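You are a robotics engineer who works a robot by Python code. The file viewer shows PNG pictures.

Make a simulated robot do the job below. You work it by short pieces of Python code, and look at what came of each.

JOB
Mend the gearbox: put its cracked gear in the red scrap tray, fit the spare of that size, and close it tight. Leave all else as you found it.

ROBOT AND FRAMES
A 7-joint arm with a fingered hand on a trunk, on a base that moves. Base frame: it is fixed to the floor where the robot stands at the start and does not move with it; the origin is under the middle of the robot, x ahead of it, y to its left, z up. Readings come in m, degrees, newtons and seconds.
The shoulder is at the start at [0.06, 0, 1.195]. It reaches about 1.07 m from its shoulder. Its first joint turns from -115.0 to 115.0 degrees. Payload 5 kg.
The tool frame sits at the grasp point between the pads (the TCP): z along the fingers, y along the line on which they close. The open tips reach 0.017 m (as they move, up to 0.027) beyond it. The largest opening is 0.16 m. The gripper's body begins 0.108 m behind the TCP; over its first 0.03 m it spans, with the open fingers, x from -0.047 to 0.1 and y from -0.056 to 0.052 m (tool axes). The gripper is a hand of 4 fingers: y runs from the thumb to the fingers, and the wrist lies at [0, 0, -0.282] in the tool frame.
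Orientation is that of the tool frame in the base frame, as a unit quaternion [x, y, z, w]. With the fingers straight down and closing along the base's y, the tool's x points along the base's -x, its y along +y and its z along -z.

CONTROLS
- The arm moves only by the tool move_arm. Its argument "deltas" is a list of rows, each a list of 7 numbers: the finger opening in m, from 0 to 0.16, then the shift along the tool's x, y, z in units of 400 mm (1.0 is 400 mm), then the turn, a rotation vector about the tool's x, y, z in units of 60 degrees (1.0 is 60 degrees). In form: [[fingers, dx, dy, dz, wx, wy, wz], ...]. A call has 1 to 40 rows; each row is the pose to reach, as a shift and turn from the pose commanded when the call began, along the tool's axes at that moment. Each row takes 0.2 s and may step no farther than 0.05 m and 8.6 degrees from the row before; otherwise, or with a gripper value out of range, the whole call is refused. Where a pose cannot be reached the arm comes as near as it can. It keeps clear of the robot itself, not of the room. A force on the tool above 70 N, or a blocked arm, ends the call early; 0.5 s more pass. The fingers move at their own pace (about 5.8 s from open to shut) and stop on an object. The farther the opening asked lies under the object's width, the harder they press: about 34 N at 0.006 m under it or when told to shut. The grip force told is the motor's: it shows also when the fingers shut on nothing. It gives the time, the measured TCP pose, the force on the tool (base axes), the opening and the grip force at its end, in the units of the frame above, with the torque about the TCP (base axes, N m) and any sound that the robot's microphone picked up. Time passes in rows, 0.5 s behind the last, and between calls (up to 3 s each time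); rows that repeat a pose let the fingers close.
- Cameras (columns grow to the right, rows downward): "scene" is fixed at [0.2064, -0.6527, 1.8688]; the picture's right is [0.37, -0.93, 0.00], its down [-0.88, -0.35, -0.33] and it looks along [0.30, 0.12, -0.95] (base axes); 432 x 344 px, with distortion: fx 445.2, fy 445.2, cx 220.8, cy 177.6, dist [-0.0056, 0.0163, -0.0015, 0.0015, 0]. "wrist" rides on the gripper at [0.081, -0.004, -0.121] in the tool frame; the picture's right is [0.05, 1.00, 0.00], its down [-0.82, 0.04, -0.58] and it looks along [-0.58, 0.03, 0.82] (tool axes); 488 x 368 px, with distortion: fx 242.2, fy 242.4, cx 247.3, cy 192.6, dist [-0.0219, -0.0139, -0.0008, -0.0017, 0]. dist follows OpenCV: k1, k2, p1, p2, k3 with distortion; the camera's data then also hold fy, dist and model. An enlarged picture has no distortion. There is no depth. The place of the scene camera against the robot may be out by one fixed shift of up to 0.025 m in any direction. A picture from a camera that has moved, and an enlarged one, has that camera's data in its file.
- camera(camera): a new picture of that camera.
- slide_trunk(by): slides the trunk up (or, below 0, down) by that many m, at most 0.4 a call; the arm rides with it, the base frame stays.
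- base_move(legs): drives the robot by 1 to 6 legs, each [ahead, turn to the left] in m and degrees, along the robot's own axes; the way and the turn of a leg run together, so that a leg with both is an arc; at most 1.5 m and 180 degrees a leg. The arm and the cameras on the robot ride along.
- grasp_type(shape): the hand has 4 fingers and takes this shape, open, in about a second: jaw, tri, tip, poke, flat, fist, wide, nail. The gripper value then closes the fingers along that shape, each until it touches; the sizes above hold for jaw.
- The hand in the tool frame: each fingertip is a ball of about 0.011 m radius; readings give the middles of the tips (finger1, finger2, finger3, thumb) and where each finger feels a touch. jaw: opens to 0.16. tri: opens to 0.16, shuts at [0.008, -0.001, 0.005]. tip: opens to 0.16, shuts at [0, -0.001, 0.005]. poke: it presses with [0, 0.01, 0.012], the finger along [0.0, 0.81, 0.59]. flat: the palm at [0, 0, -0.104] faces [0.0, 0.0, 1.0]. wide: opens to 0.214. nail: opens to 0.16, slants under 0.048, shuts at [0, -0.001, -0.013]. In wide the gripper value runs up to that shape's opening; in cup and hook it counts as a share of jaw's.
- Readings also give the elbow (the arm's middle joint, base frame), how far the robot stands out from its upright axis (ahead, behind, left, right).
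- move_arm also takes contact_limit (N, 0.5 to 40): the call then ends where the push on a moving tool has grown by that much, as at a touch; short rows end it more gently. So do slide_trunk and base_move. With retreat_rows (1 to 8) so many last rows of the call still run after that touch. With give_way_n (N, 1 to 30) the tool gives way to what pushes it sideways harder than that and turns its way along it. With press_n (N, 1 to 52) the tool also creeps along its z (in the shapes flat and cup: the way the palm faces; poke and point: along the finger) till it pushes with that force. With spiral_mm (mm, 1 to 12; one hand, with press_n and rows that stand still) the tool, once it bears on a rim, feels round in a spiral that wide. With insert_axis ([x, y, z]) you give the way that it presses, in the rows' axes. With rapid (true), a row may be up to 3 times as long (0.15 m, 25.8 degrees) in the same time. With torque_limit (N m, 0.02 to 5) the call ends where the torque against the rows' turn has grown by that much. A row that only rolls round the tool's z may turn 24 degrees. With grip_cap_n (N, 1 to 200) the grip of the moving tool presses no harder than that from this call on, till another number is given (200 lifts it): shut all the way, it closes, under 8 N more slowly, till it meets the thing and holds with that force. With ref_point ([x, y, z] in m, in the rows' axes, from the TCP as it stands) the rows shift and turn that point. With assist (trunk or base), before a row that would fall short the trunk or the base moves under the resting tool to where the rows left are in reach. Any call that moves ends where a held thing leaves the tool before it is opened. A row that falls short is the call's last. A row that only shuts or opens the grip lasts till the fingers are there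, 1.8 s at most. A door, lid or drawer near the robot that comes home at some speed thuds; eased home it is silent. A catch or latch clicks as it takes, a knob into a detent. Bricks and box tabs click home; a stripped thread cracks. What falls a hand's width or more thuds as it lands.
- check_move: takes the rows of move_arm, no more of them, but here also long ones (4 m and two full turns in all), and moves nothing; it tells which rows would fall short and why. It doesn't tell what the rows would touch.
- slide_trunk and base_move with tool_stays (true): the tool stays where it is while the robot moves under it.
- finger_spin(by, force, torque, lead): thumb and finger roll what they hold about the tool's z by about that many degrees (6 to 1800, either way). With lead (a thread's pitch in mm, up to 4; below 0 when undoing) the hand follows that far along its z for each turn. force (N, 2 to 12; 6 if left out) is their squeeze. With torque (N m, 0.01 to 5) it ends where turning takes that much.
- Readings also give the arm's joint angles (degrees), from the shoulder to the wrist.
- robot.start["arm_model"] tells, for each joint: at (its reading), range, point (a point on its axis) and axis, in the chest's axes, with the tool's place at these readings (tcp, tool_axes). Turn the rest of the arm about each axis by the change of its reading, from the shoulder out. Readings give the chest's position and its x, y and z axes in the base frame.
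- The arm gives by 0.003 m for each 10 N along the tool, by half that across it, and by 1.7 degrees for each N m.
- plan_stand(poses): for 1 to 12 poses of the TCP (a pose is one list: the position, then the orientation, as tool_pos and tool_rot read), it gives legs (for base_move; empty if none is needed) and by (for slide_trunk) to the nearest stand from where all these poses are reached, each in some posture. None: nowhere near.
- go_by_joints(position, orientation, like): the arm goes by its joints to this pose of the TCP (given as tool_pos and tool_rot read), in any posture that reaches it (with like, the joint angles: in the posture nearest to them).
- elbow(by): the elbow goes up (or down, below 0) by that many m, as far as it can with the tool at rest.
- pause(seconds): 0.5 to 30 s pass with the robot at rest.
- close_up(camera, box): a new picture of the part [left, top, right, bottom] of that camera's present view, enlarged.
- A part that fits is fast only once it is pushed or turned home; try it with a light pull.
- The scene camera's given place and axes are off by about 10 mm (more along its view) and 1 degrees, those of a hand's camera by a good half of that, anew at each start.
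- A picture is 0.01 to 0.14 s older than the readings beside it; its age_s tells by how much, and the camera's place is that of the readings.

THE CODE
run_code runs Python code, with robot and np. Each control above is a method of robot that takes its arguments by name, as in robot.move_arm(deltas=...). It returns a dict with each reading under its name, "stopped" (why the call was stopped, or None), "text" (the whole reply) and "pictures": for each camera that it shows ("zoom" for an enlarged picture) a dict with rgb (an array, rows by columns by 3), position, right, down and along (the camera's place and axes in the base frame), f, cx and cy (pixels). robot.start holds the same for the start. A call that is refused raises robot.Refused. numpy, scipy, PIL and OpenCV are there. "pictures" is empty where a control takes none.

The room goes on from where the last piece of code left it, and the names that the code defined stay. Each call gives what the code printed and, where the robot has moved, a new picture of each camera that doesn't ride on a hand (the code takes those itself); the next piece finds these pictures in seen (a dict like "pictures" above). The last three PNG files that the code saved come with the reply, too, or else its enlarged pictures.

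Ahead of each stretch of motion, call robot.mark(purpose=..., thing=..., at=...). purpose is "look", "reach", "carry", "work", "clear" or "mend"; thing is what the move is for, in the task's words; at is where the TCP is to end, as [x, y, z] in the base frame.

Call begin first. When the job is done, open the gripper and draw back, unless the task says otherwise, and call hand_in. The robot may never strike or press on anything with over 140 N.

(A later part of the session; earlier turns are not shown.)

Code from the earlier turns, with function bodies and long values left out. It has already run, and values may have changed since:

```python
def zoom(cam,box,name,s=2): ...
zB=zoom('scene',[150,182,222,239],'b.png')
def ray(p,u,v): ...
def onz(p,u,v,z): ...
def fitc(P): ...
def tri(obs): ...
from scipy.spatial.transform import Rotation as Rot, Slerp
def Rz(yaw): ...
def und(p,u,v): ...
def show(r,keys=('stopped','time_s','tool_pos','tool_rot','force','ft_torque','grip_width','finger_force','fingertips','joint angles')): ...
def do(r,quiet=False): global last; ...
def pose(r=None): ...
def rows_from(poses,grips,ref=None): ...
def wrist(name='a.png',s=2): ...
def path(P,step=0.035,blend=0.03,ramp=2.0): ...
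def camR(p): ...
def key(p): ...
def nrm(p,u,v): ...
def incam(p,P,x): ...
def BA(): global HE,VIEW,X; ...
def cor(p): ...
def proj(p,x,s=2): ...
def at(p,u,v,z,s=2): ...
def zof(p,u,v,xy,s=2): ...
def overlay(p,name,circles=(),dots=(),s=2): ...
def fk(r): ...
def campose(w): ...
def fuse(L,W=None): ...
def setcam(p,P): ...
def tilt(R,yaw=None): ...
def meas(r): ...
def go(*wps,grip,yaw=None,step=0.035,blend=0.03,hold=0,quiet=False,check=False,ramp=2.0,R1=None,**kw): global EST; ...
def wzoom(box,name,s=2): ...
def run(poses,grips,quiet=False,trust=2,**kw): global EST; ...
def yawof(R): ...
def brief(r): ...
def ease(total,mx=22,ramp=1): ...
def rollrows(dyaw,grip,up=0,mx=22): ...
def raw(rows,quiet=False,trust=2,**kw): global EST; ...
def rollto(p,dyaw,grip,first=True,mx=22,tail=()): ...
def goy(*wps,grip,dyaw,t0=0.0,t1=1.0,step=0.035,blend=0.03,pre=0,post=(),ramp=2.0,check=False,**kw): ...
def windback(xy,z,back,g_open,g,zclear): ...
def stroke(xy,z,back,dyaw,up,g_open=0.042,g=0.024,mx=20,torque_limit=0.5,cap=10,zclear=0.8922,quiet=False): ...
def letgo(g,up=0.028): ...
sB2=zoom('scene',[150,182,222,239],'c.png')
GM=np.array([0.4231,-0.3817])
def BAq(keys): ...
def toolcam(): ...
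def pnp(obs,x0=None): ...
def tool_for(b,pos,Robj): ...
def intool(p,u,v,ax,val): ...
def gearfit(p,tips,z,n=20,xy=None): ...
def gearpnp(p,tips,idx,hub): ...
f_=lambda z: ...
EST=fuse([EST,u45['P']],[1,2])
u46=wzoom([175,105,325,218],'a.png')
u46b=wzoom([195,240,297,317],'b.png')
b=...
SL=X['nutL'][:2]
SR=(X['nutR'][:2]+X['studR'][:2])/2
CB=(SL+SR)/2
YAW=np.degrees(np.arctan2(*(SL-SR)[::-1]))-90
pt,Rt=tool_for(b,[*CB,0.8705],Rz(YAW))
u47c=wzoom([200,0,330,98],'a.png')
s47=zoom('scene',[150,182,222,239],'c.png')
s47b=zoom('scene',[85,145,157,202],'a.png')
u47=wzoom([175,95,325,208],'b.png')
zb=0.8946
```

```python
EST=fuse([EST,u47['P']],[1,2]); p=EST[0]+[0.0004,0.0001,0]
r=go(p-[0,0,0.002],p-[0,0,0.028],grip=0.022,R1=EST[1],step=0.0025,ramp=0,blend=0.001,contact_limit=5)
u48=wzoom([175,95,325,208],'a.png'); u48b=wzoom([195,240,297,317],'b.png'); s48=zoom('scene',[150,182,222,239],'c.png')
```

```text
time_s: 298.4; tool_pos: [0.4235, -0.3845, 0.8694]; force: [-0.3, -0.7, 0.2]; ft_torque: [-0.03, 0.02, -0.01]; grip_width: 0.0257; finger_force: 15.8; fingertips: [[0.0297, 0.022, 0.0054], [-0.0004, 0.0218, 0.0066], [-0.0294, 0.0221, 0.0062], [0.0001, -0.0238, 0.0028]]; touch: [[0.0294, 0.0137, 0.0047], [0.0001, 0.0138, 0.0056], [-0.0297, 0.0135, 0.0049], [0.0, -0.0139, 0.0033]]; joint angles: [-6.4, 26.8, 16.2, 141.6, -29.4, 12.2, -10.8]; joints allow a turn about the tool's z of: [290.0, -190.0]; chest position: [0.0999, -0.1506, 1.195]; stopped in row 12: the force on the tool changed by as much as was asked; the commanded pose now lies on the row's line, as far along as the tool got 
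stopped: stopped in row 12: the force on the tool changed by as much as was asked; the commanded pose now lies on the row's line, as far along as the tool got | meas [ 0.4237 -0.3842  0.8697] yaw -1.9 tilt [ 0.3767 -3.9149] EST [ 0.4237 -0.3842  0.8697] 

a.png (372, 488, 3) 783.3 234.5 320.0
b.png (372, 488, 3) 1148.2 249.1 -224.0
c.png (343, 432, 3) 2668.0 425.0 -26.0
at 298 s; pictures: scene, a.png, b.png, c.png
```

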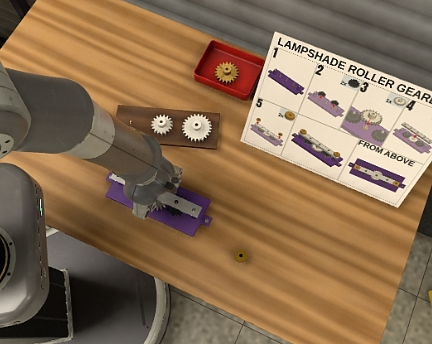

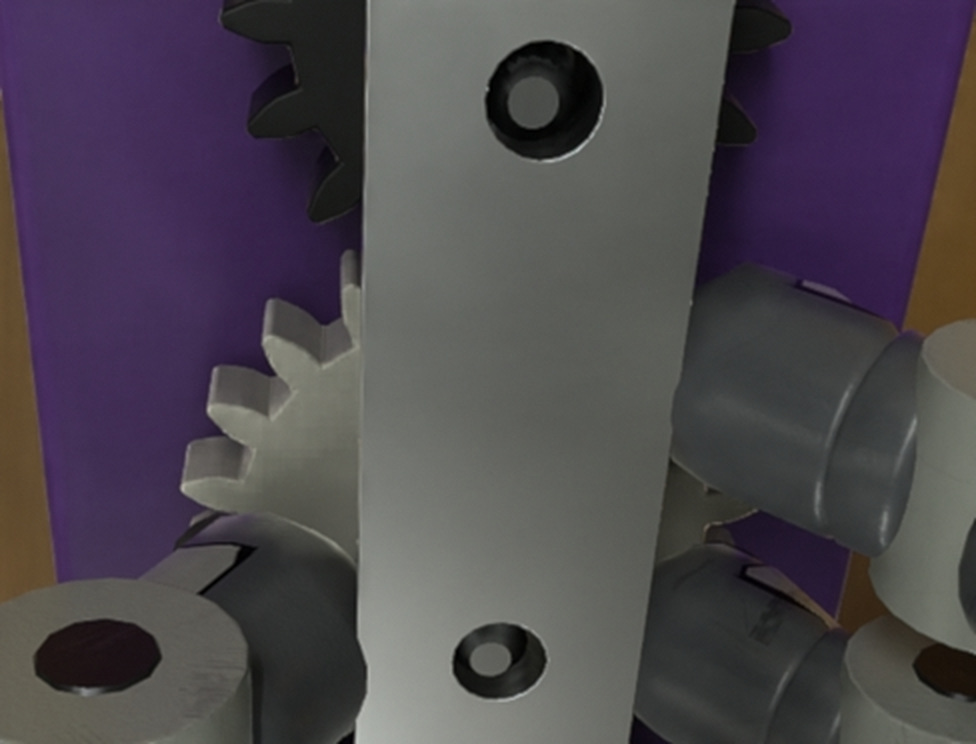

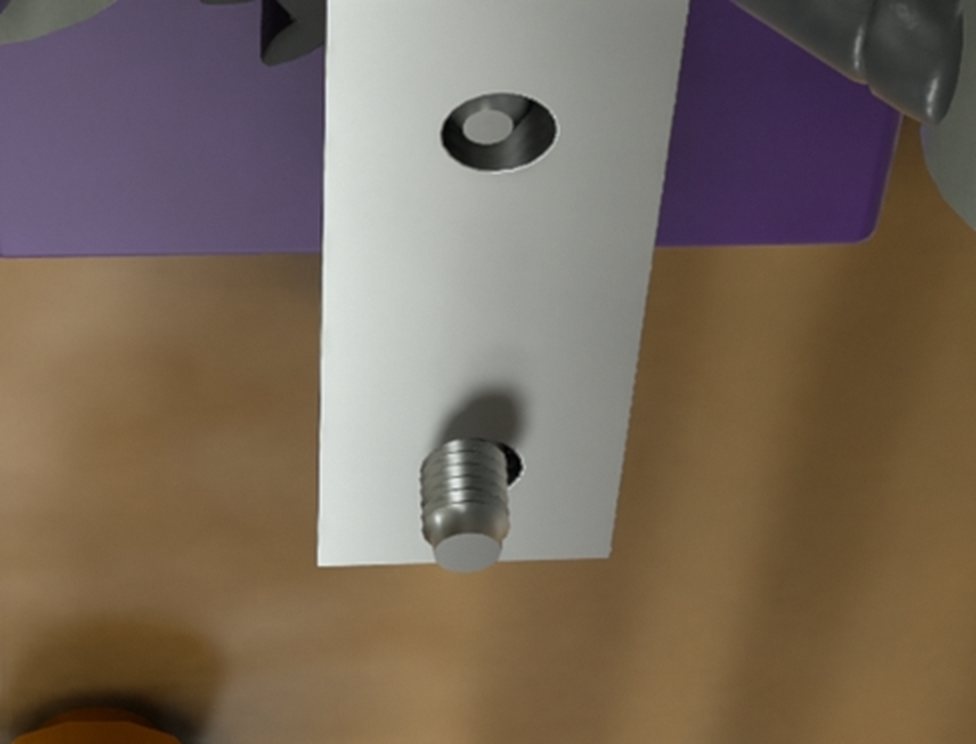

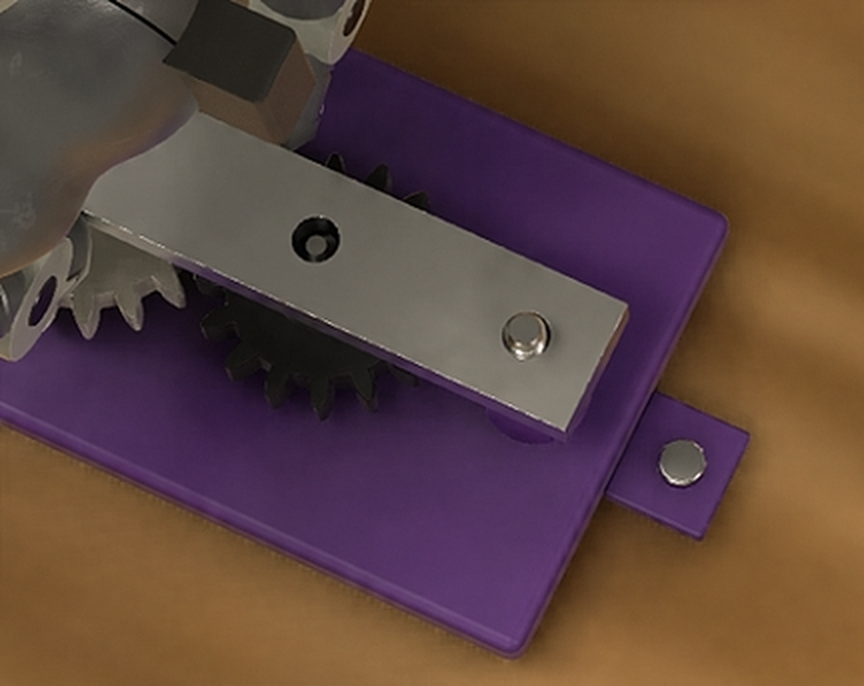

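```python
robot.mark(purpose='clear',thing='top bar of the gearbox',at=[*GM,0.915])
p=EST[0]; r=goy([p[0],p[1],0.915],grip=0.044,dyaw=0,pre=1,step=0.014,quiet=True)
NT=X['nutRT'][:2].copy()
robot.mark(purpose='reach',thing='right thumb nut',at=[*NT,0.838])
do(robot.grasp_type(shape='tip'),True)
args=([0.385,-0.56,0.92],[*NT,0.90],[*NT,0.858]); kw=dict(grip=0.044,dyaw=137.5-yawof(EST[1]),t0=0.0,t1=0.9,step=0.03,blend=0.02)
print(goy(*args,check=True,**kw))
r=goy(*args,**kw)
u49=wzoom([175,105,325,218],'a.png'); print(u49['P'][0]); sB3=zoom('scene',[98,150,170,207],'b.png')
```

```text
(21, 'every row is in reach\nfingertips at the last pose, as now bent (base frame): [[0.262, -0.563, 0.868], [0.303, -0.56, 0.851], [0.303, -0.519, 0.866], [0.434, -0.679, 0.852]]')
time_s: 306.8; tool_pos: [0.3698, -0.6199, 0.8598]; force: [0.9, 0.7, 0.1]; ft_torque: [-0.02, -0.02, 0.03]; grip_width: 0.0449; finger_force: 0.1; fingertips: [[0.0301, 0.1224, -0.0116], [0.0001, 0.032, 0.0063], [-0.0301, 0.1245, -0.0147], [-0.0003, -0.0349, 0.0041]]; joint angles: [38.3, 47.0, 40.7, 115.2, -62.6, 43.9, -168.6]; joints allow a turn about the tool's z of: [360.0, -10.0]; chest position: [0.1, -0.1507, 1.195] 
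stopped: None | meas [ 0.3694 -0.6197  0.8593] yaw 137.7 tilt [0.109  0.1352] EST [ 0.3699 -0.6203  0.8584] 

a.png (372, 488, 3) 784.3 234.5 287.4
[ 0.3697 -0.6197  0.8594]
b.png (343, 432, 3) 2664.9 736.0 165.7
at 307 s; pictures: scene, a.png, b.png
```

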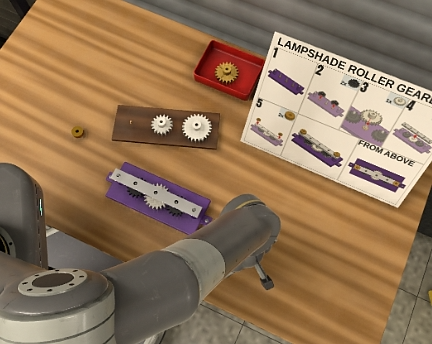

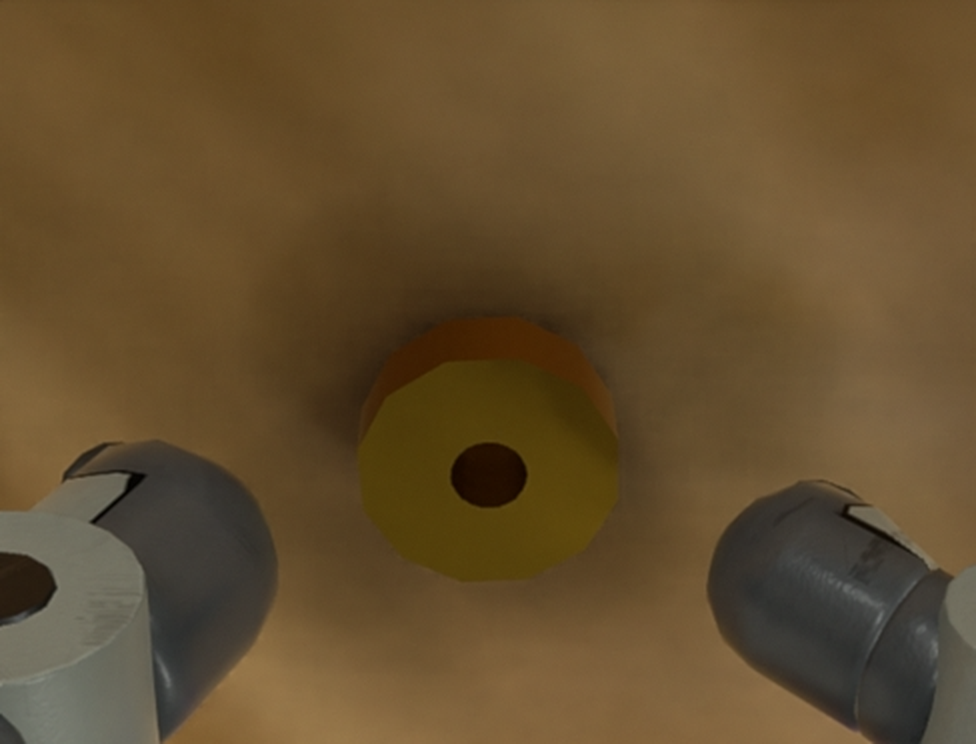

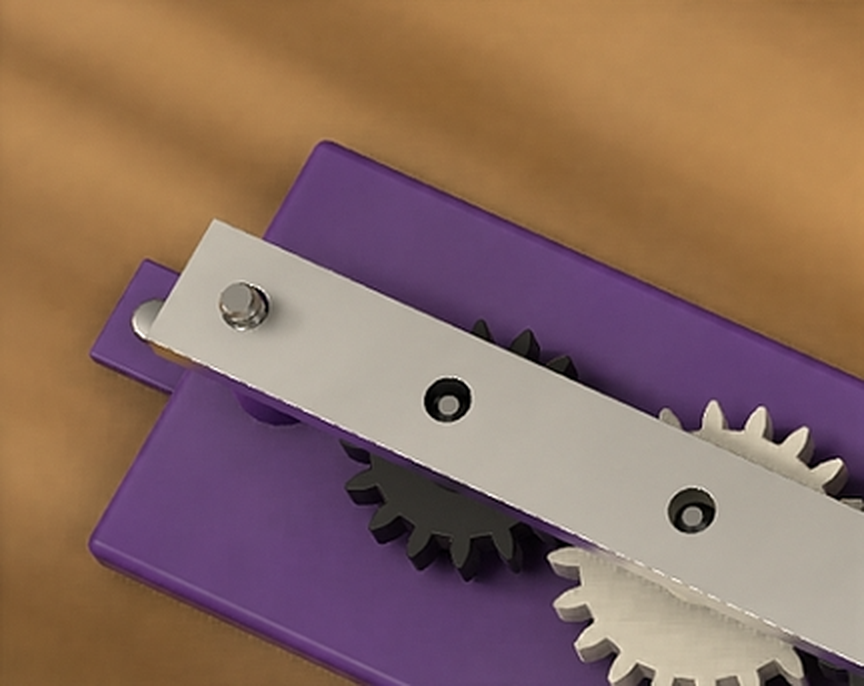

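```python
EST=fuse([EST,u49['P']],[1,2])
def picknut(o,h):
    r=raw([[0.036,o[0]*s/0.4,o[1]*s/0.4,(h-0.0075)*t/0.4,0,0,0] for s,t in zip((0.4,0.8,1,1),(0.2,0.55,0.85,1))],quiet=True)
    r=raw([[0.036,0,0,z/0.4,0,0,0] for z in np.arange(0.0012,0.0065,0.0012)],contact_limit=2.5)
    return raw([[0.024,0,0,0,0,0,0]]*4,grip_cap_n=8)
h=EST[0][2]-0.8343; o=intool(u49,489,474.5,2,h); print(o)
r=picknut(o,h)
u50=wzoom([175,135,325,248],'a.png'); print(u50['P'][0])
```

```text
[ 0.0003 -0.0003  0.0248]
time_s: 309.2; tool_pos: [0.369, -0.622, 0.8395]; force: [0.4, 0.1, 0.7]; ft_torque: [-0.01, 0.0, 0.01]; grip_width: 0.0362; finger_force: 0.2; fingertips: [[0.0306, 0.125, -0.0144], [-0.0004, 0.0295, 0.006], [-0.0304, 0.1246, -0.0149], [-0.0006, -0.031, 0.0035]]; touch: [-, [0.0004, 0.028, 0.0188], -, [0.0006, -0.0354, 0.0196]]; joint angles: [36.8, 49.2, 38.6, 114.3, -64.2, 42.0, -166.6]; joints allow a turn about the tool's z of: [360.0, -10.0]; chest position: [0.0999, -0.1507, 1.195]; stopped in row 4: the force on the tool changed by as much as was asked; the commanded pose now lies on the row's line, as far along as the tool got 
stopped: stopped in row 4: the force on the tool changed by as much as was asked; the commanded pose now lies on the row's line, as far along as the tool got | meas [ 0.3691 -0.6224  0.8392] yaw 137.6 tilt [0.0307 0.1124] EST [ 0.3691 -0.6224  0.8392] 

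time_s: 310.9; tool_pos: [0.3692, -0.6212, 0.8388]; force: [1.4, 1.0, -0.3]; mean force: [0.09, -0.14, 0.35]; ft_torque: [-0.02, 0.02, -0.02]; grip_width: 0.0254; finger_force: 6.4; fingertips: [[0.0303, 0.0993, 0.0035], [-0.0002, 0.0217, 0.0061], [-0.0302, 0.0987, 0.0035], [-0.0003, -0.0251, 0.0043]]; touch: [-, [-0.0006, 0.0137, 0.0057], -, [0.0, -0.0157, 0.0047]]; joint angles: [36.8, 49.2, 38.6, 114.5, -64.2, 41.9, -166.5]; joints allow a turn about the tool's z of: [360.0, -10.0]; chest position: [0.0999, -0.1507, 1.195] 
stopped: None | meas [ 0.3691 -0.6211  0.8385] yaw 137.6 tilt [0.0925 0.1119] EST [ 0.3691 -0.622   0.839 ] 

a.png (372, 488, 3) 784.7 234.6 189.4
[ 0.3693 -0.6211  0.8385]
at 311 s; pictures: scene, a.png
```

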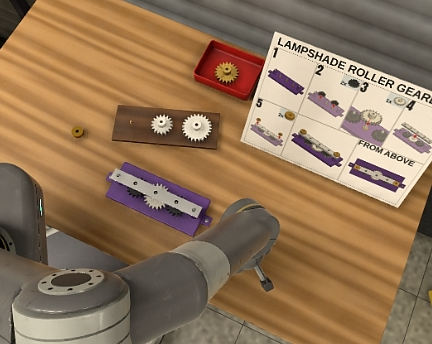

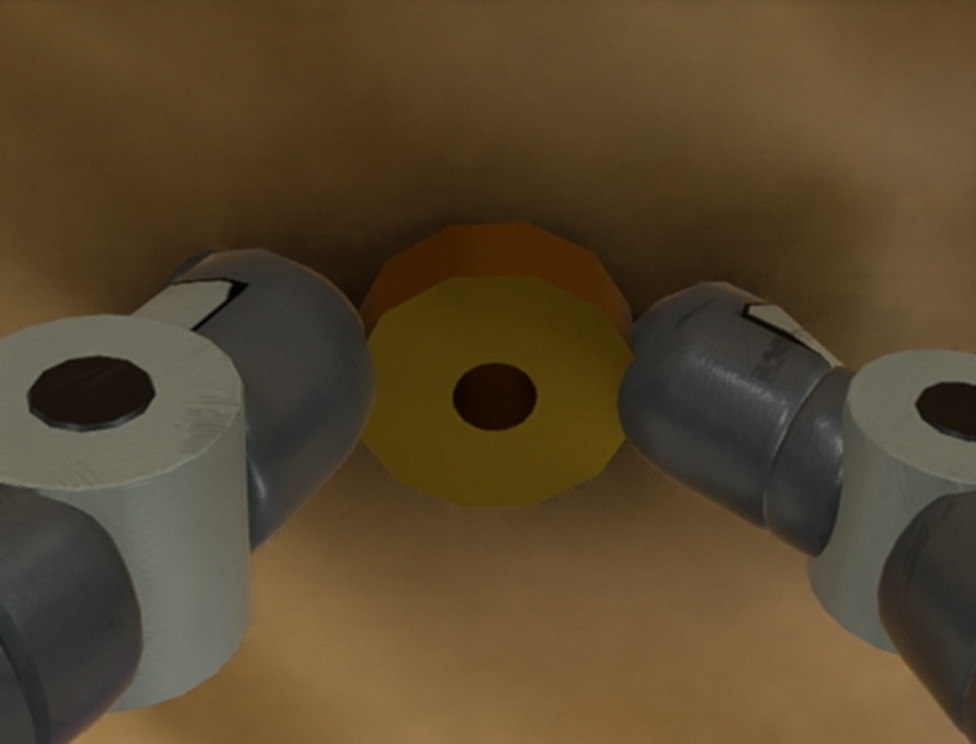

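```python
robot.mark(purpose='carry',thing='right thumb nut onto its stud',at=[*SR,0.895])
p=EST[0]
r=goy(p+[0,0,0.06],[0.405,-0.52,0.922],[*SR,0.920],grip=0.024,dyaw=137.5-yawof(EST[1]),step=0.02,blend=0.03)
u51=wzoom([175,105,325,218],'a.png'); print(u51['P'][0]); u51b=wzoom([205,135,297,204],'b.png')
```

```text
time_s: 314.0; tool_pos: [0.4196, -0.4793, 0.9183]; force: [0.5, 0.7, -0.4]; ft_torque: [-0.01, 0.04, 0.03]; grip_width: 0.0254; finger_force: 6.9; fingertips: [[0.0295, 0.0952, 0.0043], [-0.0002, 0.0217, 0.0061], [-0.0295, 0.0943, 0.0034], [-0.0003, -0.0251, 0.0043]]; touch: [-, [-0.0001, 0.0139, 0.0065], -, [0.0008, -0.0152, 0.0044]]; joint angles: [32.1, 33.3, 49.4, 130.3, -56.5, 41.4, -152.6]; joints allow a turn about the tool's z of: [360.0, -30.0]; chest position: [0.1, -0.1506, 1.195] 
stopped: None | meas [ 0.419  -0.4798  0.9186] yaw 137.7 tilt [-0.0394  0.0837] EST [ 0.4191 -0.4809  0.9195] 

a.png (372, 488, 3) 784.3 234.5 287.4
[ 0.4195 -0.4801  0.919 ]
b.png (372, 488, 3) 1281.6 223.8 308.4
at 314 s; pictures: scene, a.png, b.png
```

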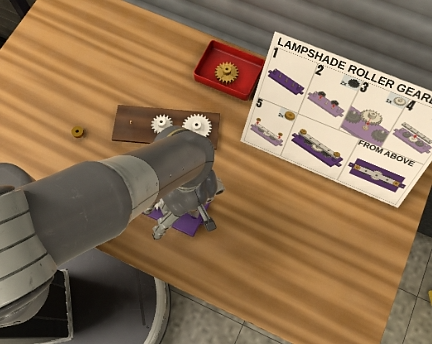

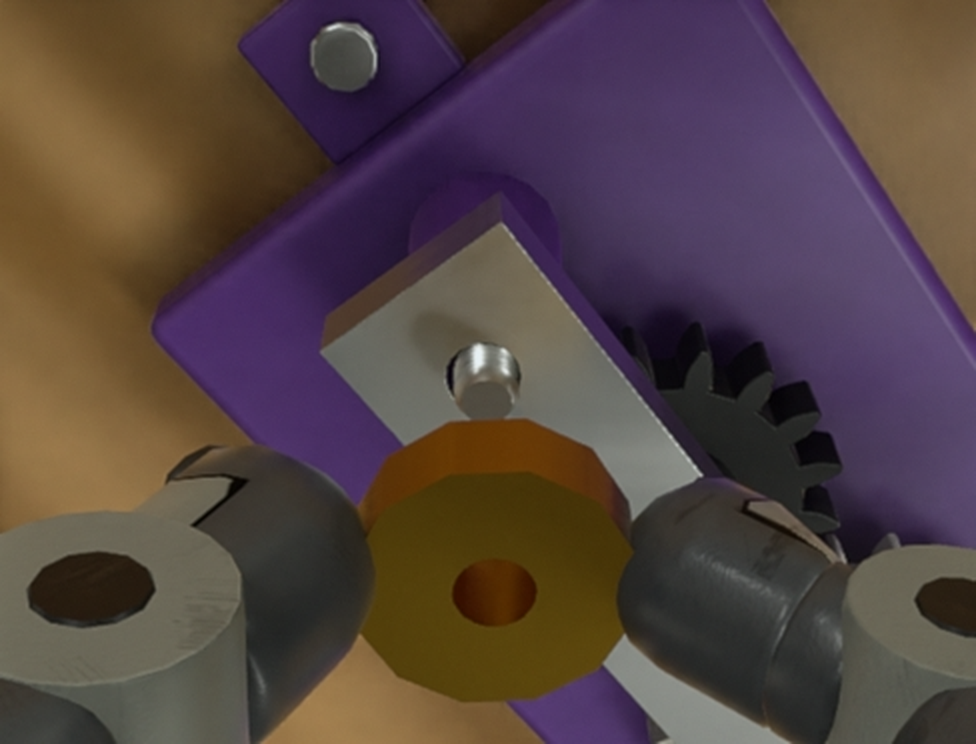

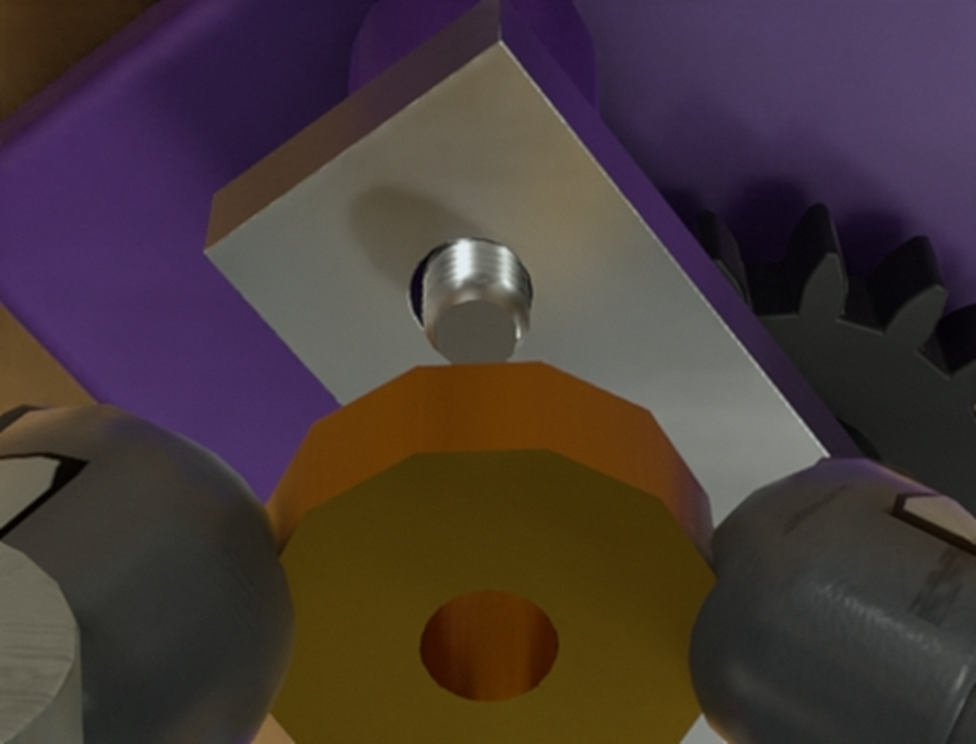

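```python
def nutv(a,z=0): return [0.0149*np.cos(np.radians(a)),0.0149*np.sin(np.radians(a)),z]
n=pnp([(u51,449,474,nutv(-15)),(u51,530,472,nutv(15)),(u51,599,499,nutv(45)),(u51,588,672,nutv(135)),(u51,532,700,nutv(165)),(u51,463,701,nutv(195)),(u51,400,674,nutv(225)),(u51,494.5,592.5,[0,0,0]),(u51b,418,367,nutv(-15,0.01)),(u51b,541,361,nutv(15,0.01)),(u51b,650,409,nutv(45,0.01)),(u51b,315,420,nutv(-45,0.01))])
nb=intool(u51,494.5,592.5,2,0.004)+Rot.from_rotvec(n[3:]).apply([0,0,0.015])
EST=fuse([EST,u51['P']],[1,2]); h=EST[0][2]-0.8785; st=intool(u51b,476.5,334,2,h); print(nb,st); d=st-nb
zs=[0.003,0.009,0.015,d[2]-0.003]
r=raw([[0.024,d[0]*s/0.4,d[1]*s/0.4,z/0.4,0,0,0] for z,s in zip(zs,(0.5,1,1,1))],quiet=True)
r=raw([[0.024,0,0,z/0.4,0,0,0] for z in np.arange(0.001,0.0095,0.001)],contact_limit=3)
u52=wzoom([175,135,325,248],'a.png'); print(u52['P'][0])
```

```text
in tool: pos mm [-1.3338  0.0629  4.7438] rot deg [ 0.1584  0.309  -4.7995] rms 2.1667684013393265
[-0.0008  0.0001  0.019 ] [ 0.0007 -0.0005  0.0407]
time_s: 317.2; tool_pos: [0.4182, -0.4821, 0.8931]; force: [-1.8, -1.3, 0.9]; ft_torque: [0.03, 0.04, -0.01]; grip_width: 0.0253; finger_force: 7.9; fingertips: [[0.0306, 0.0932, 0.0041], [-0.0002, 0.0217, 0.0061], [-0.0295, 0.0943, 0.0034], [-0.0003, -0.0251, 0.0043]]; touch: [-, [-0.0004, 0.0147, 0.0057], -, [-0.0003, -0.0139, 0.0039]]; joint angles: [29.0, 36.2, 45.4, 129.9, -59.9, 38.7, -148.7]; joints allow a turn about the tool's z of: [360.0, -30.0]; chest position: [0.0998, -0.1507, 1.195]; stopped in row 8: the force on the tool changed by as much as was asked; the commanded pose now lies on the row's line, as far along as the tool got 
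stopped: stopped in row 8: the force on the tool changed by as much as was asked; the commanded pose now lies on the row's line, as far along as the tool got | meas [ 0.4183 -0.4825  0.8938] yaw 137.6 tilt [0.0687 0.0454] EST [ 0.4183 -0.4825  0.8938] 

a.png (372, 488, 3) 784.7 234.6 189.4
[ 0.4185 -0.4828  0.894 ]
at 317 s; pictures: scene, a.png
```

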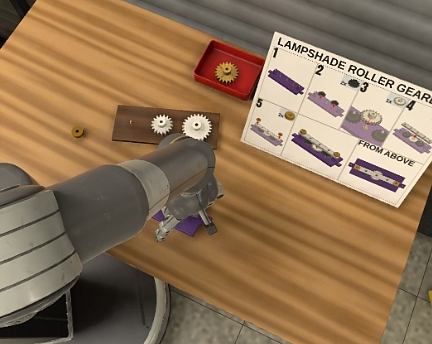

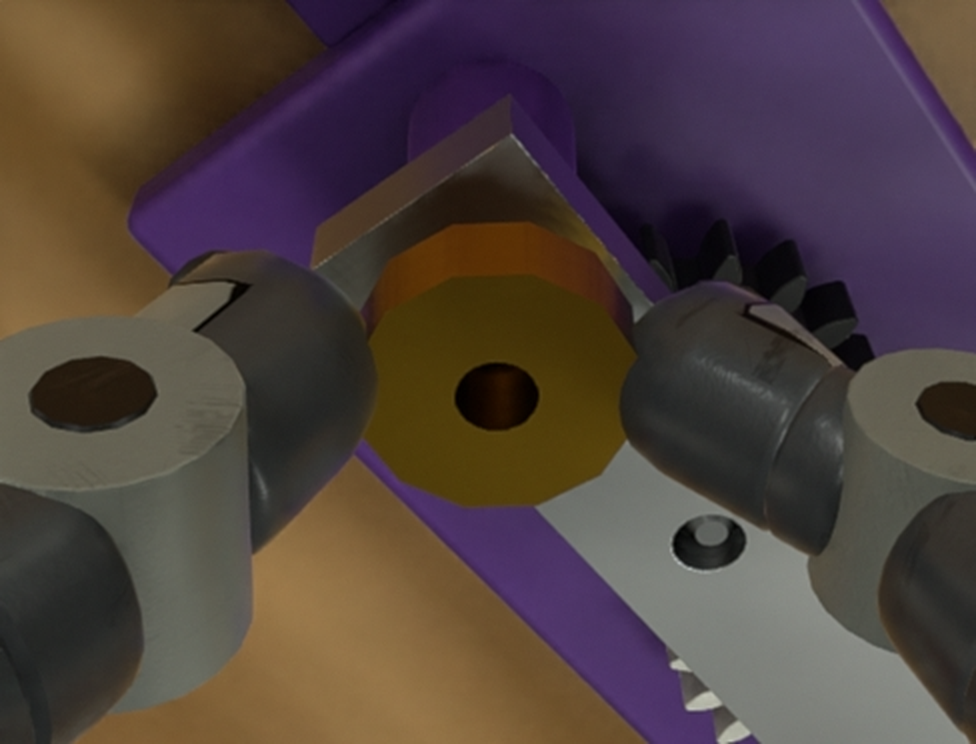

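```python
robot.mark(purpose='work',thing='right thumb nut (screw on and tighten)',at=[*SR,0.888])
def screwrows(dyaw,grip,down,c=(0,0),mx=18):
    c=np.array([*c,0.0]); rows=[]
    for s in ease(dyaw,mx):
        d=c-Rot.from_rotvec([0,0,-np.radians(dyaw*s)]).apply(c); rows.append([grip,d[0]/0.4,d[1]/0.4,down*s/0.4,0,0,-dyaw*s/60])
    return rows
rows=screwrows(-360,0.024,0.0018,c=(-0.0005,0.0001),mx=16); rows+=[rows[-1]]*2
r=raw(rows,torque_limit=0.3)
u53=wzoom([175,135,325,248],'a.png'); print(u53['P'][0])
r=raw([[0.024,0,0,-0.0008/0.4,0,0,0]]+[[0.024,0,0,-0.0016/0.4,0,0,0]]*3)
```

```text
time_s: 322.8; tool_pos: [0.4177, -0.4816, 0.8935]; force: [-2.1, -2.3, 0.8]; mean force: [-1.66, -1.59, 0.53]; ft_torque: [-0.01, 0.04, 0.03]; grip_width: 0.0256; finger_force: 7.8; fingertips: [[0.03, 0.1034, -0.0004], [0.0, 0.0227, 0.0062], [-0.0303, 0.1029, 0.001], [-0.0003, -0.0251, 0.0043]]; touch: [-, [-0.0017, 0.0152, 0.0057], -, [0.0014, -0.0135, 0.0044]]; joint angles: [-44.8, 32.7, -36.9, 130.0, 33.0, 33.9, 132.5]; joints allow a turn about the tool's z of: [100.0, -360.0]; chest position: [0.0998, -0.1507, 1.1949] 
stopped: None | meas [ 0.4181 -0.4822  0.8934] yaw 137.3 tilt [-0.0515  0.0071] EST [ 0.4182 -0.4824  0.8925] 

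a.png (372, 488, 3) 784.7 234.6 189.4
[ 0.4184 -0.4822  0.8932]
time_s: 324.1; tool_pos: [0.4183, -0.4805, 0.8943]; force: [-2.0, -2.8, -2.3]; mean force: [-2.1, -1.76, -1.62]; ft_torque: [0.02, 0.03, 0.04]; grip_width: 0.0238; finger_force: 3.6; fingertips: [[0.0295, 0.1017, 0.0017], [0.0001, 0.0223, 0.0067], [-0.0304, 0.1014, 0.0013], [-0.0003, -0.0251, 0.0043]]; touch: [-, [-0.0014, 0.0139, 0.0068], -, [0.0008, -0.0132, 0.0043]]; joint angles: [-44.9, 32.6, -37.0, 130.0, 32.7, 34.1, 132.6]; joints allow a turn about the tool's z of: [100.0, -360.0]; chest position: [0.0999, -0.1508, 1.1949] 
stopped: None | meas [ 0.4184 -0.4815  0.8942] yaw 137.3 tilt [ 0.0134 -0.0158] EST [ 0.4183 -0.4821  0.8941]
at 324 s; pictures: scene, a.png
```

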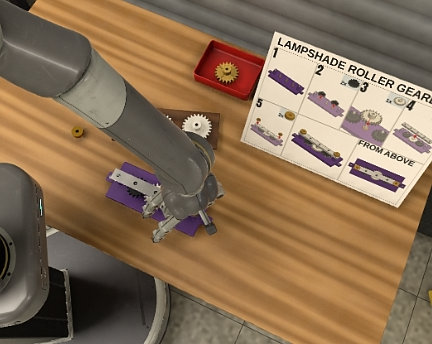

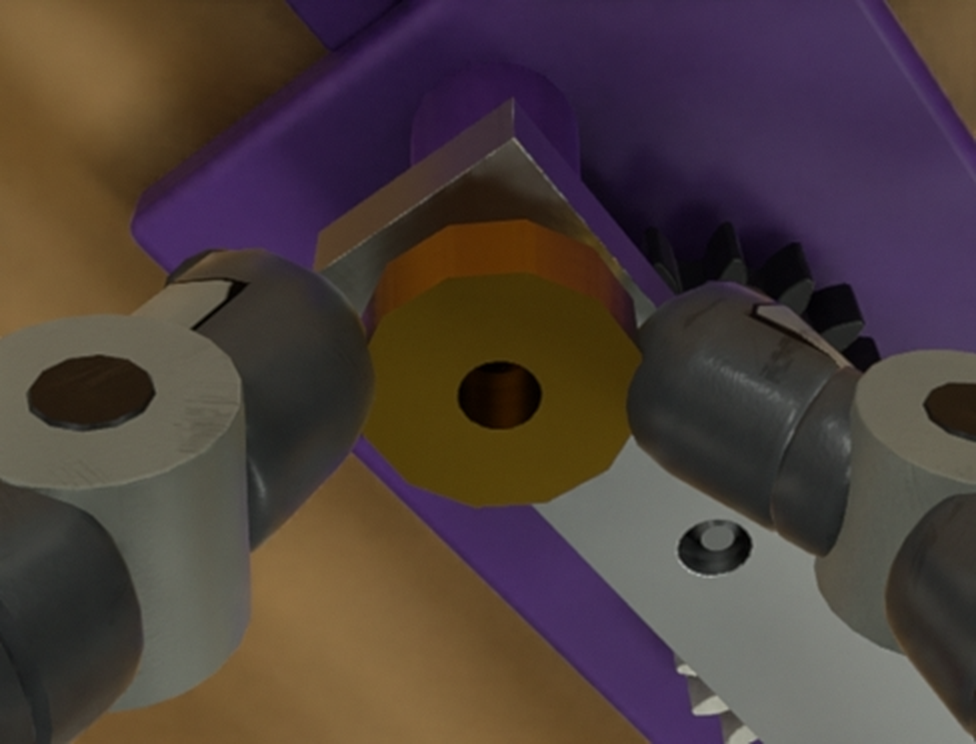

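```python
def tstroke(xy,z,back,dyaw,down,g=0.024,cap=10,tl=0.2,mx=20,zclear=0.8925,g_open=0.042):
    r=raw(windback(xy,z,back,g_open,g,zclear),grip_cap_n=cap)
    if r['stopped']: return r
    rows=screwrows(dyaw,g,down,mx=mx); rows+=[rows[-1]]*2
    return raw(rows,torque_limit=tl)
SR2=np.array([0.4188,-0.4818])
r=tstroke(SR2,0.8922,360,-360,0.0015)
u54=wzoom([175,135,325,248],'a.png')
if r['stopped'] is None:
    r=tstroke(SR2,0.8918,360,-360,0.0015)
    u55=wzoom([175,135,325,248],'b.png')
```

```text
time_s: 330.6; tool_pos: [0.4202, -0.481, 0.8913]; force: [-0.4, 0.6, 0.4]; mean force: [-1.03, 0.6, 0.33]; ft_torque: [0.03, -0.01, 0.0]; grip_width: 0.0259; finger_force: 9.9; fingertips: [[0.0297, 0.1056, -0.002], [0.0001, 0.0228, 0.0065], [-0.0301, 0.1057, -0.0008], [-0.0001, -0.0243, 0.0045]]; touch: [-, [-0.0008, 0.0153, 0.006], -, [0.0003, -0.0152, 0.0038]]; joint angles: [27.9, 36.2, 44.4, 130.0, -59.9, 37.8, -147.8]; joints allow a turn about the tool's z of: [360.0, -30.0]; chest position: [0.0999, -0.1506, 1.1949] 
stopped: None | meas [ 0.42   -0.4812  0.8914] yaw 137.4 tilt [-0.0823 -0.1078] EST [ 0.4192 -0.4816  0.8919] 

time_s: 334.9; tool_pos: [0.42, -0.4821, 0.8909]; force: [-0.2, 1.3, 0.3]; mean force: [-0.97, 1.9, 0.08]; ft_torque: [0.02, 0.06, 0.05]; grip_width: 0.0253; finger_force: 8.3; fingertips: [[0.0302, 0.0944, 0.0038], [-0.0001, 0.0238, 0.0058], [-0.0299, 0.0933, 0.005], [-0.0001, -0.0243, 0.0045]]; touch: [-, [-0.0017, 0.0165, 0.0056], -, [0.0014, -0.0134, 0.004]]; joint angles: [-45.0, 33.1, -36.7, 130.0, 33.7, 33.5, 132.5]; joints allow a turn about the tool's z of: [100.0, -360.0]; chest position: [0.0997, -0.1506, 1.1948] 
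stopped: None | meas [ 0.42   -0.4818  0.8908] yaw 137.2 tilt [-0.2157 -0.0243] EST [ 0.4195 -0.4817  0.8905] 

a.png (372, 488, 3) 784.7 234.6 189.4
time_s: 341.9; tool_pos: [0.4181, -0.4814, 0.8919]; force: [-0.4, -0.1, -1.0]; mean force: [-0.12, 0.56, 0.0]; ft_torque: [0.01, 0.0, 0.01]; grip_width: 0.027; finger_force: 9.6; fingertips: [[0.0293, 0.0995, 0.0034], [0.0, 0.022, 0.006], [-0.0298, 0.0964, 0.004], [-0.0008, -0.0253, 0.0031]]; touch: [-, [-0.0005, 0.0145, 0.0057], -, [0.0013, -0.016, 0.0041]]; joint angles: [29.0, 36.6, 45.4, 130.1, -60.8, 38.5, -147.5]; joints allow a turn about the tool's z of: [360.0, -30.0]; chest position: [0.1, -0.1507, 1.1952] 
stopped: None | meas [ 0.418  -0.4815  0.8919] yaw 137.3 tilt [0.0713 0.048 ] EST [ 0.4185 -0.4817  0.8918] 

time_s: 346.2; tool_pos: [0.4182, -0.4821, 0.8899]; force: [0.3, 0.7, -0.9]; mean force: [-0.77, 0.47, 0.12]; ft_torque: [-0.01, 0.01, 0.05]; grip_width: 0.0268; finger_force: 9.8; fingertips: [[0.0293, 0.0993, 0.0024], [0.0, 0.022, 0.006], [-0.0298, 0.095, 0.0053], [-0.0008, -0.0253, 0.0031]]; touch: [-, [-0.0006, 0.0137, 0.0064], -, [0.0012, -0.0153, 0.0038]]; joint angles: [-43.9, 32.7, -35.9, 130.1, 33.1, 33.3, 132.8]; joints allow a turn about the tool's z of: [100.0, -360.0]; chest position: [0.0999, -0.1506, 1.1946] 
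stopped: None | meas [ 0.4182 -0.4821  0.8903] yaw 137.1 tilt [ 0.0318 -0.1423] EST [ 0.4184 -0.4818  0.8903] 

b.png (372, 488, 3) 784.7 234.6 189.4
at 346 s; pictures: scene, a.png, b.png
```

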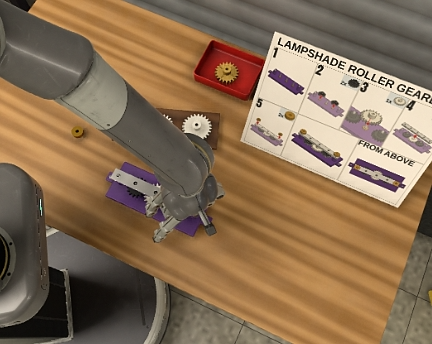

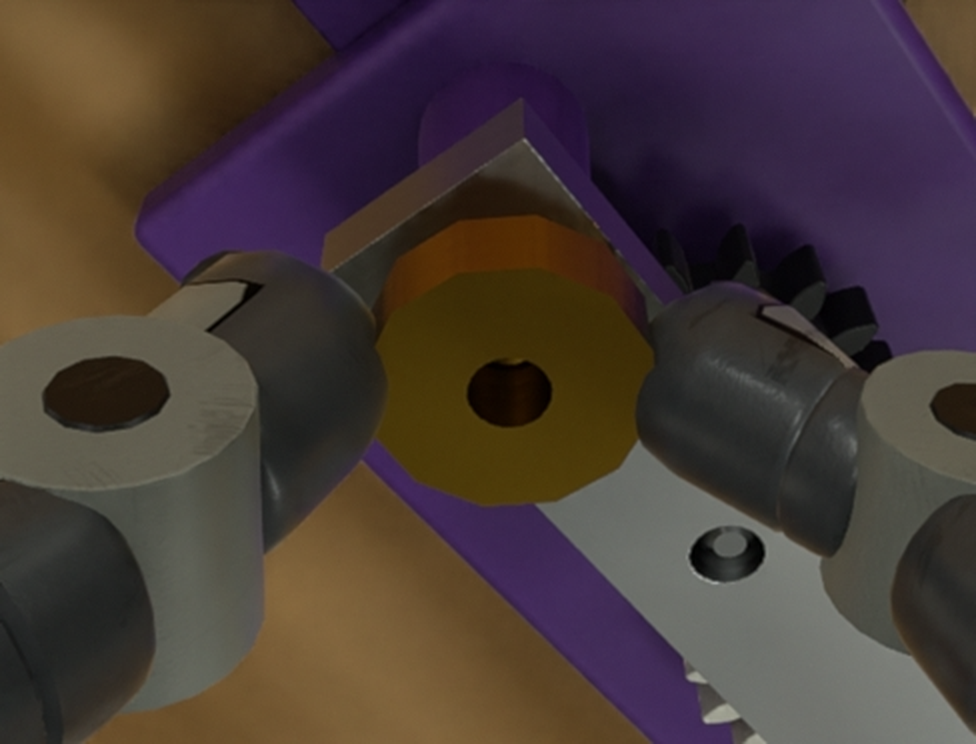

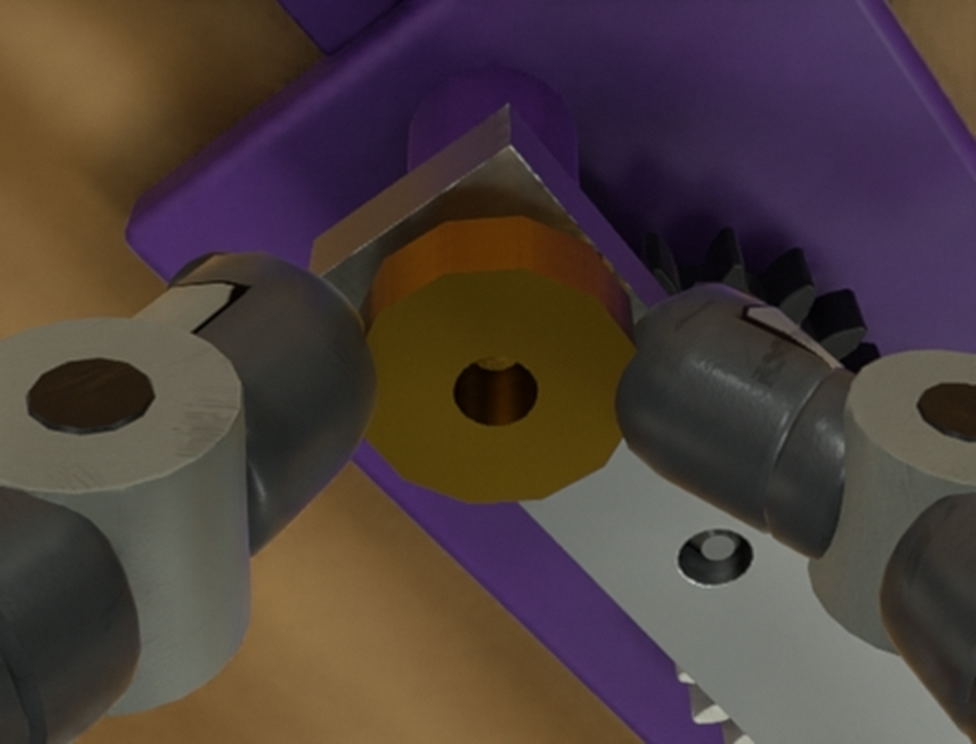

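```python
r=tstroke(SR2,0.8906,360,-345,0.0008,tl=0.16,mx=12)
u56=wzoom([175,135,325,248],'a.png'); u56b=wzoom([210,165,292,227],'b.png')
```

```text
time_s: 352.9; tool_pos: [0.4193, -0.4819, 0.8921]; force: [-2.0, 0.6, -0.2]; mean force: [-1.99, 1.64, -0.13]; ft_torque: [0.0, 0.03, 0.03]; grip_width: 0.0277; finger_force: 10.0; fingertips: [[0.0308, 0.1016, 0.0018], [0.0, 0.022, 0.006], [-0.0299, 0.1019, 0.0024], [-0.0008, -0.0253, 0.0031]]; touch: [-, [-0.0015, 0.0149, 0.0064], -, [0.0009, -0.0138, 0.0058]]; joint angles: [28.8, 36.7, 45.2, 130.0, -60.7, 38.3, -147.3]; joints allow a turn about the tool's z of: [360.0, -30.0]; chest position: [0.0996, -0.1501, 1.1961] 
stopped: None | meas [ 0.4189 -0.4815  0.8921] yaw 137.2 tilt [ 0.0603 -0.0855] EST [ 0.4188 -0.4817  0.8911] 

time_s: 359.4; tool_pos: [0.4194, -0.4816, 0.8906]; force: [-1.2, 2.2, 0.5]; mean force: [-1.88, 2.01, 0.32]; ft_torque: [0.01, 0.01, 0.04]; grip_width: 0.0272; finger_force: 10.2; fingertips: [[0.0305, 0.0957, 0.0047], [0.0, 0.022, 0.006], [-0.0299, 0.0952, 0.004], [-0.0008, -0.0253, 0.0031]]; touch: [-, [-0.001, 0.0148, 0.0059], -, [0.0013, -0.0137, 0.0048]]; joint angles: [-41.1, 31.6, -32.6, 130.2, 29.9, 31.7, 121.3]; joints allow a turn about the tool's z of: [110.0, -360.0]; chest position: [0.1013, -0.1505, 1.195] 
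stopped: None | meas [ 0.4195 -0.4818  0.8909] yaw 152.2 tilt [-0.1322 -0.1859] EST [ 0.4191 -0.4817  0.8905] 

a.png (372, 488, 3) 784.7 234.6 189.4
b.png (372, 488, 3) 1438.8 221.7 165.8
at 359 s; pictures: scene, a.png, b.png
```

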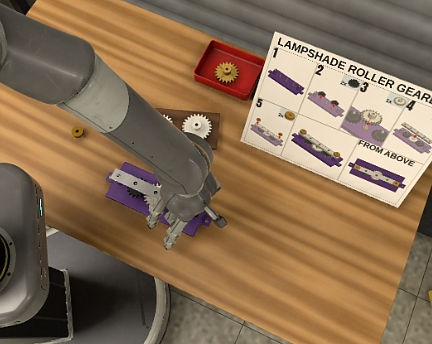

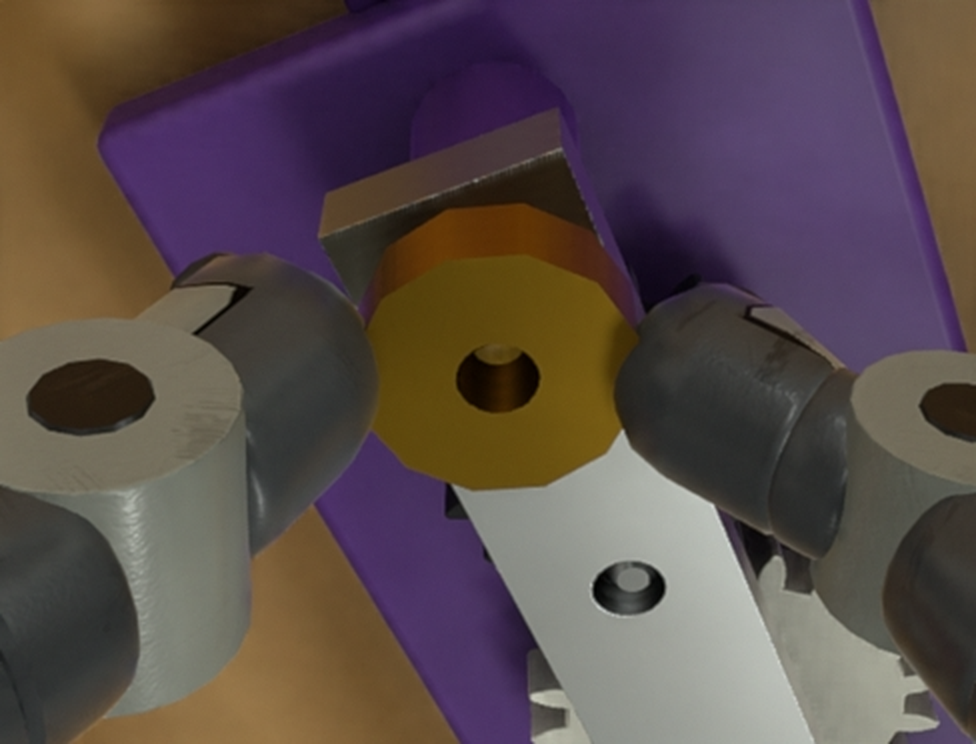

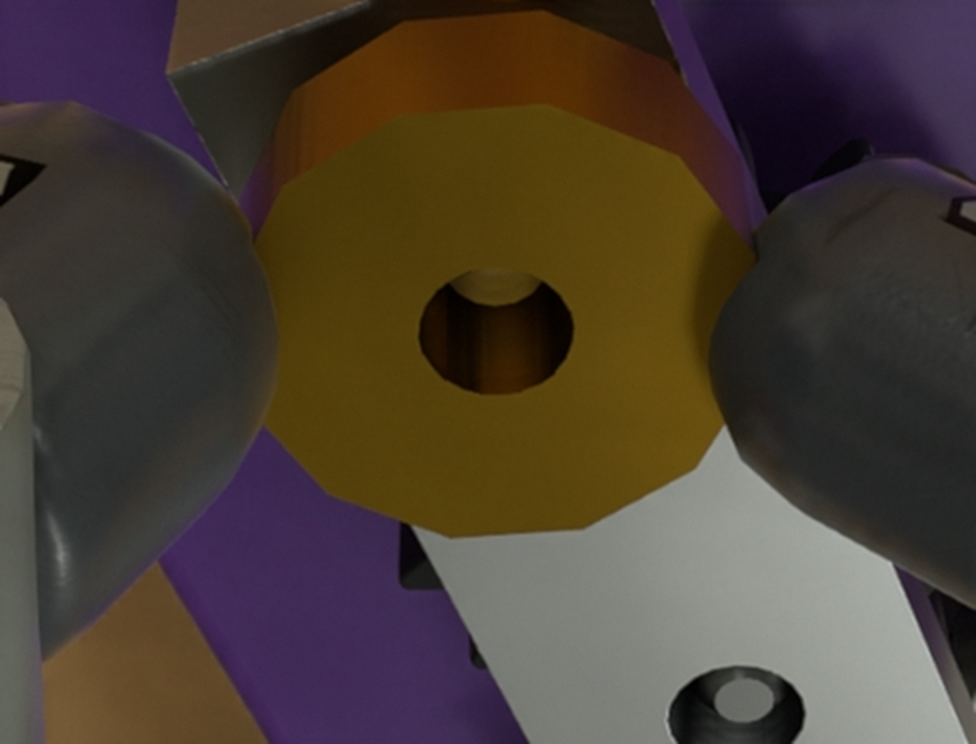

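```python
def regrip(xy,z,back,g=0.021,cap=25,g_open=0.042):
    p0,R0=EST; rows=[[g_open,0,0,0,0,0,0]]
    for s in ease(back,8.4,0):
        q=p0+(np.array([*xy,z])-p0)*s; rows.append([g_open,*(R0.inv().apply(q-p0)/0.4),0,0,-back*s/60])
    return raw(rows+[[g,*rows[-1][1:]]]*3,grip_cap_n=cap)
def tighten(dyaw,tl,g=0.021,mx=3):
    rows=screwrows(dyaw,g,0.0002,mx=mx); rows+=[rows[-1]]*2
    return raw(rows,torque_limit=tl)
r=regrip([0.4187,-0.4814],0.8855,39)
u57=wzoom([210,165,292,227],'a.png')
r=tighten(-45,0.45)
u58=wzoom([210,165,292,227],'b.png')
```

```text
time_s: 363.7; tool_pos: [0.4188, -0.482, 0.8852]; force: [-2.0, -0.3, 0.2]; mean force: [-1.47, -0.51, 0.09]; ft_torque: [-0.01, 0.08, 0.07]; grip_width: 0.0259; finger_force: 25.3; fingertips: [[0.0308, 0.1018, 0.0025], [-0.0005, 0.021, 0.0047], [-0.0308, 0.0987, 0.0031], [0.0003, -0.0239, 0.0028]]; touch: [-, [0.0004, 0.0138, 0.005], -, [-0.0002, -0.0126, 0.0026]]; joint angles: [-32.4, 30.0, -22.6, 130.2, 20.3, 27.8, 92.5]; joints allow a turn about the tool's z of: [150.0, -340.0]; chest position: [0.1013, -0.1507, 1.195] 
stopped: None | meas [ 0.419  -0.4818  0.8856] yaw -168.5 tilt [-0.2824  0.0864] EST [ 0.4188 -0.4815  0.8855] 

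a.png (372, 488, 3) 1438.8 221.7 165.8
time_s: 368.0; tool_pos: [0.419, -0.4822, 0.8847]; force: [-1.0, -0.1, 3.9]; mean force: [-1.12, -0.02, 0.66]; ft_torque: [0.01, 0.11, 0.18]; grip_width: 0.026; finger_force: 24.5; fingertips: [[0.0304, 0.0938, 0.0046], [-0.0005, 0.021, 0.0047], [-0.0299, 0.0942, 0.0053], [0.0003, -0.0239, 0.0028]]; touch: [-, [-0.0007, 0.0145, 0.0062], -, [0.0017, -0.0143, 0.0033]]; joint angles: [-41.5, 32.8, -32.8, 129.8, 31.0, 31.7, 126.1]; joints allow a turn about the tool's z of: [100.0, -360.0]; chest position: [0.1012, -0.1505, 1.1953] 
stopped: None | meas [ 0.4196 -0.482   0.8852] yaw 146.8 tilt [-0.0456  0.2566] EST [ 0.4191 -0.4817  0.8853] 

b.png (372, 488, 3) 1438.8 221.7 165.8
at 368 s; pictures: scene, a.png, b.png
```

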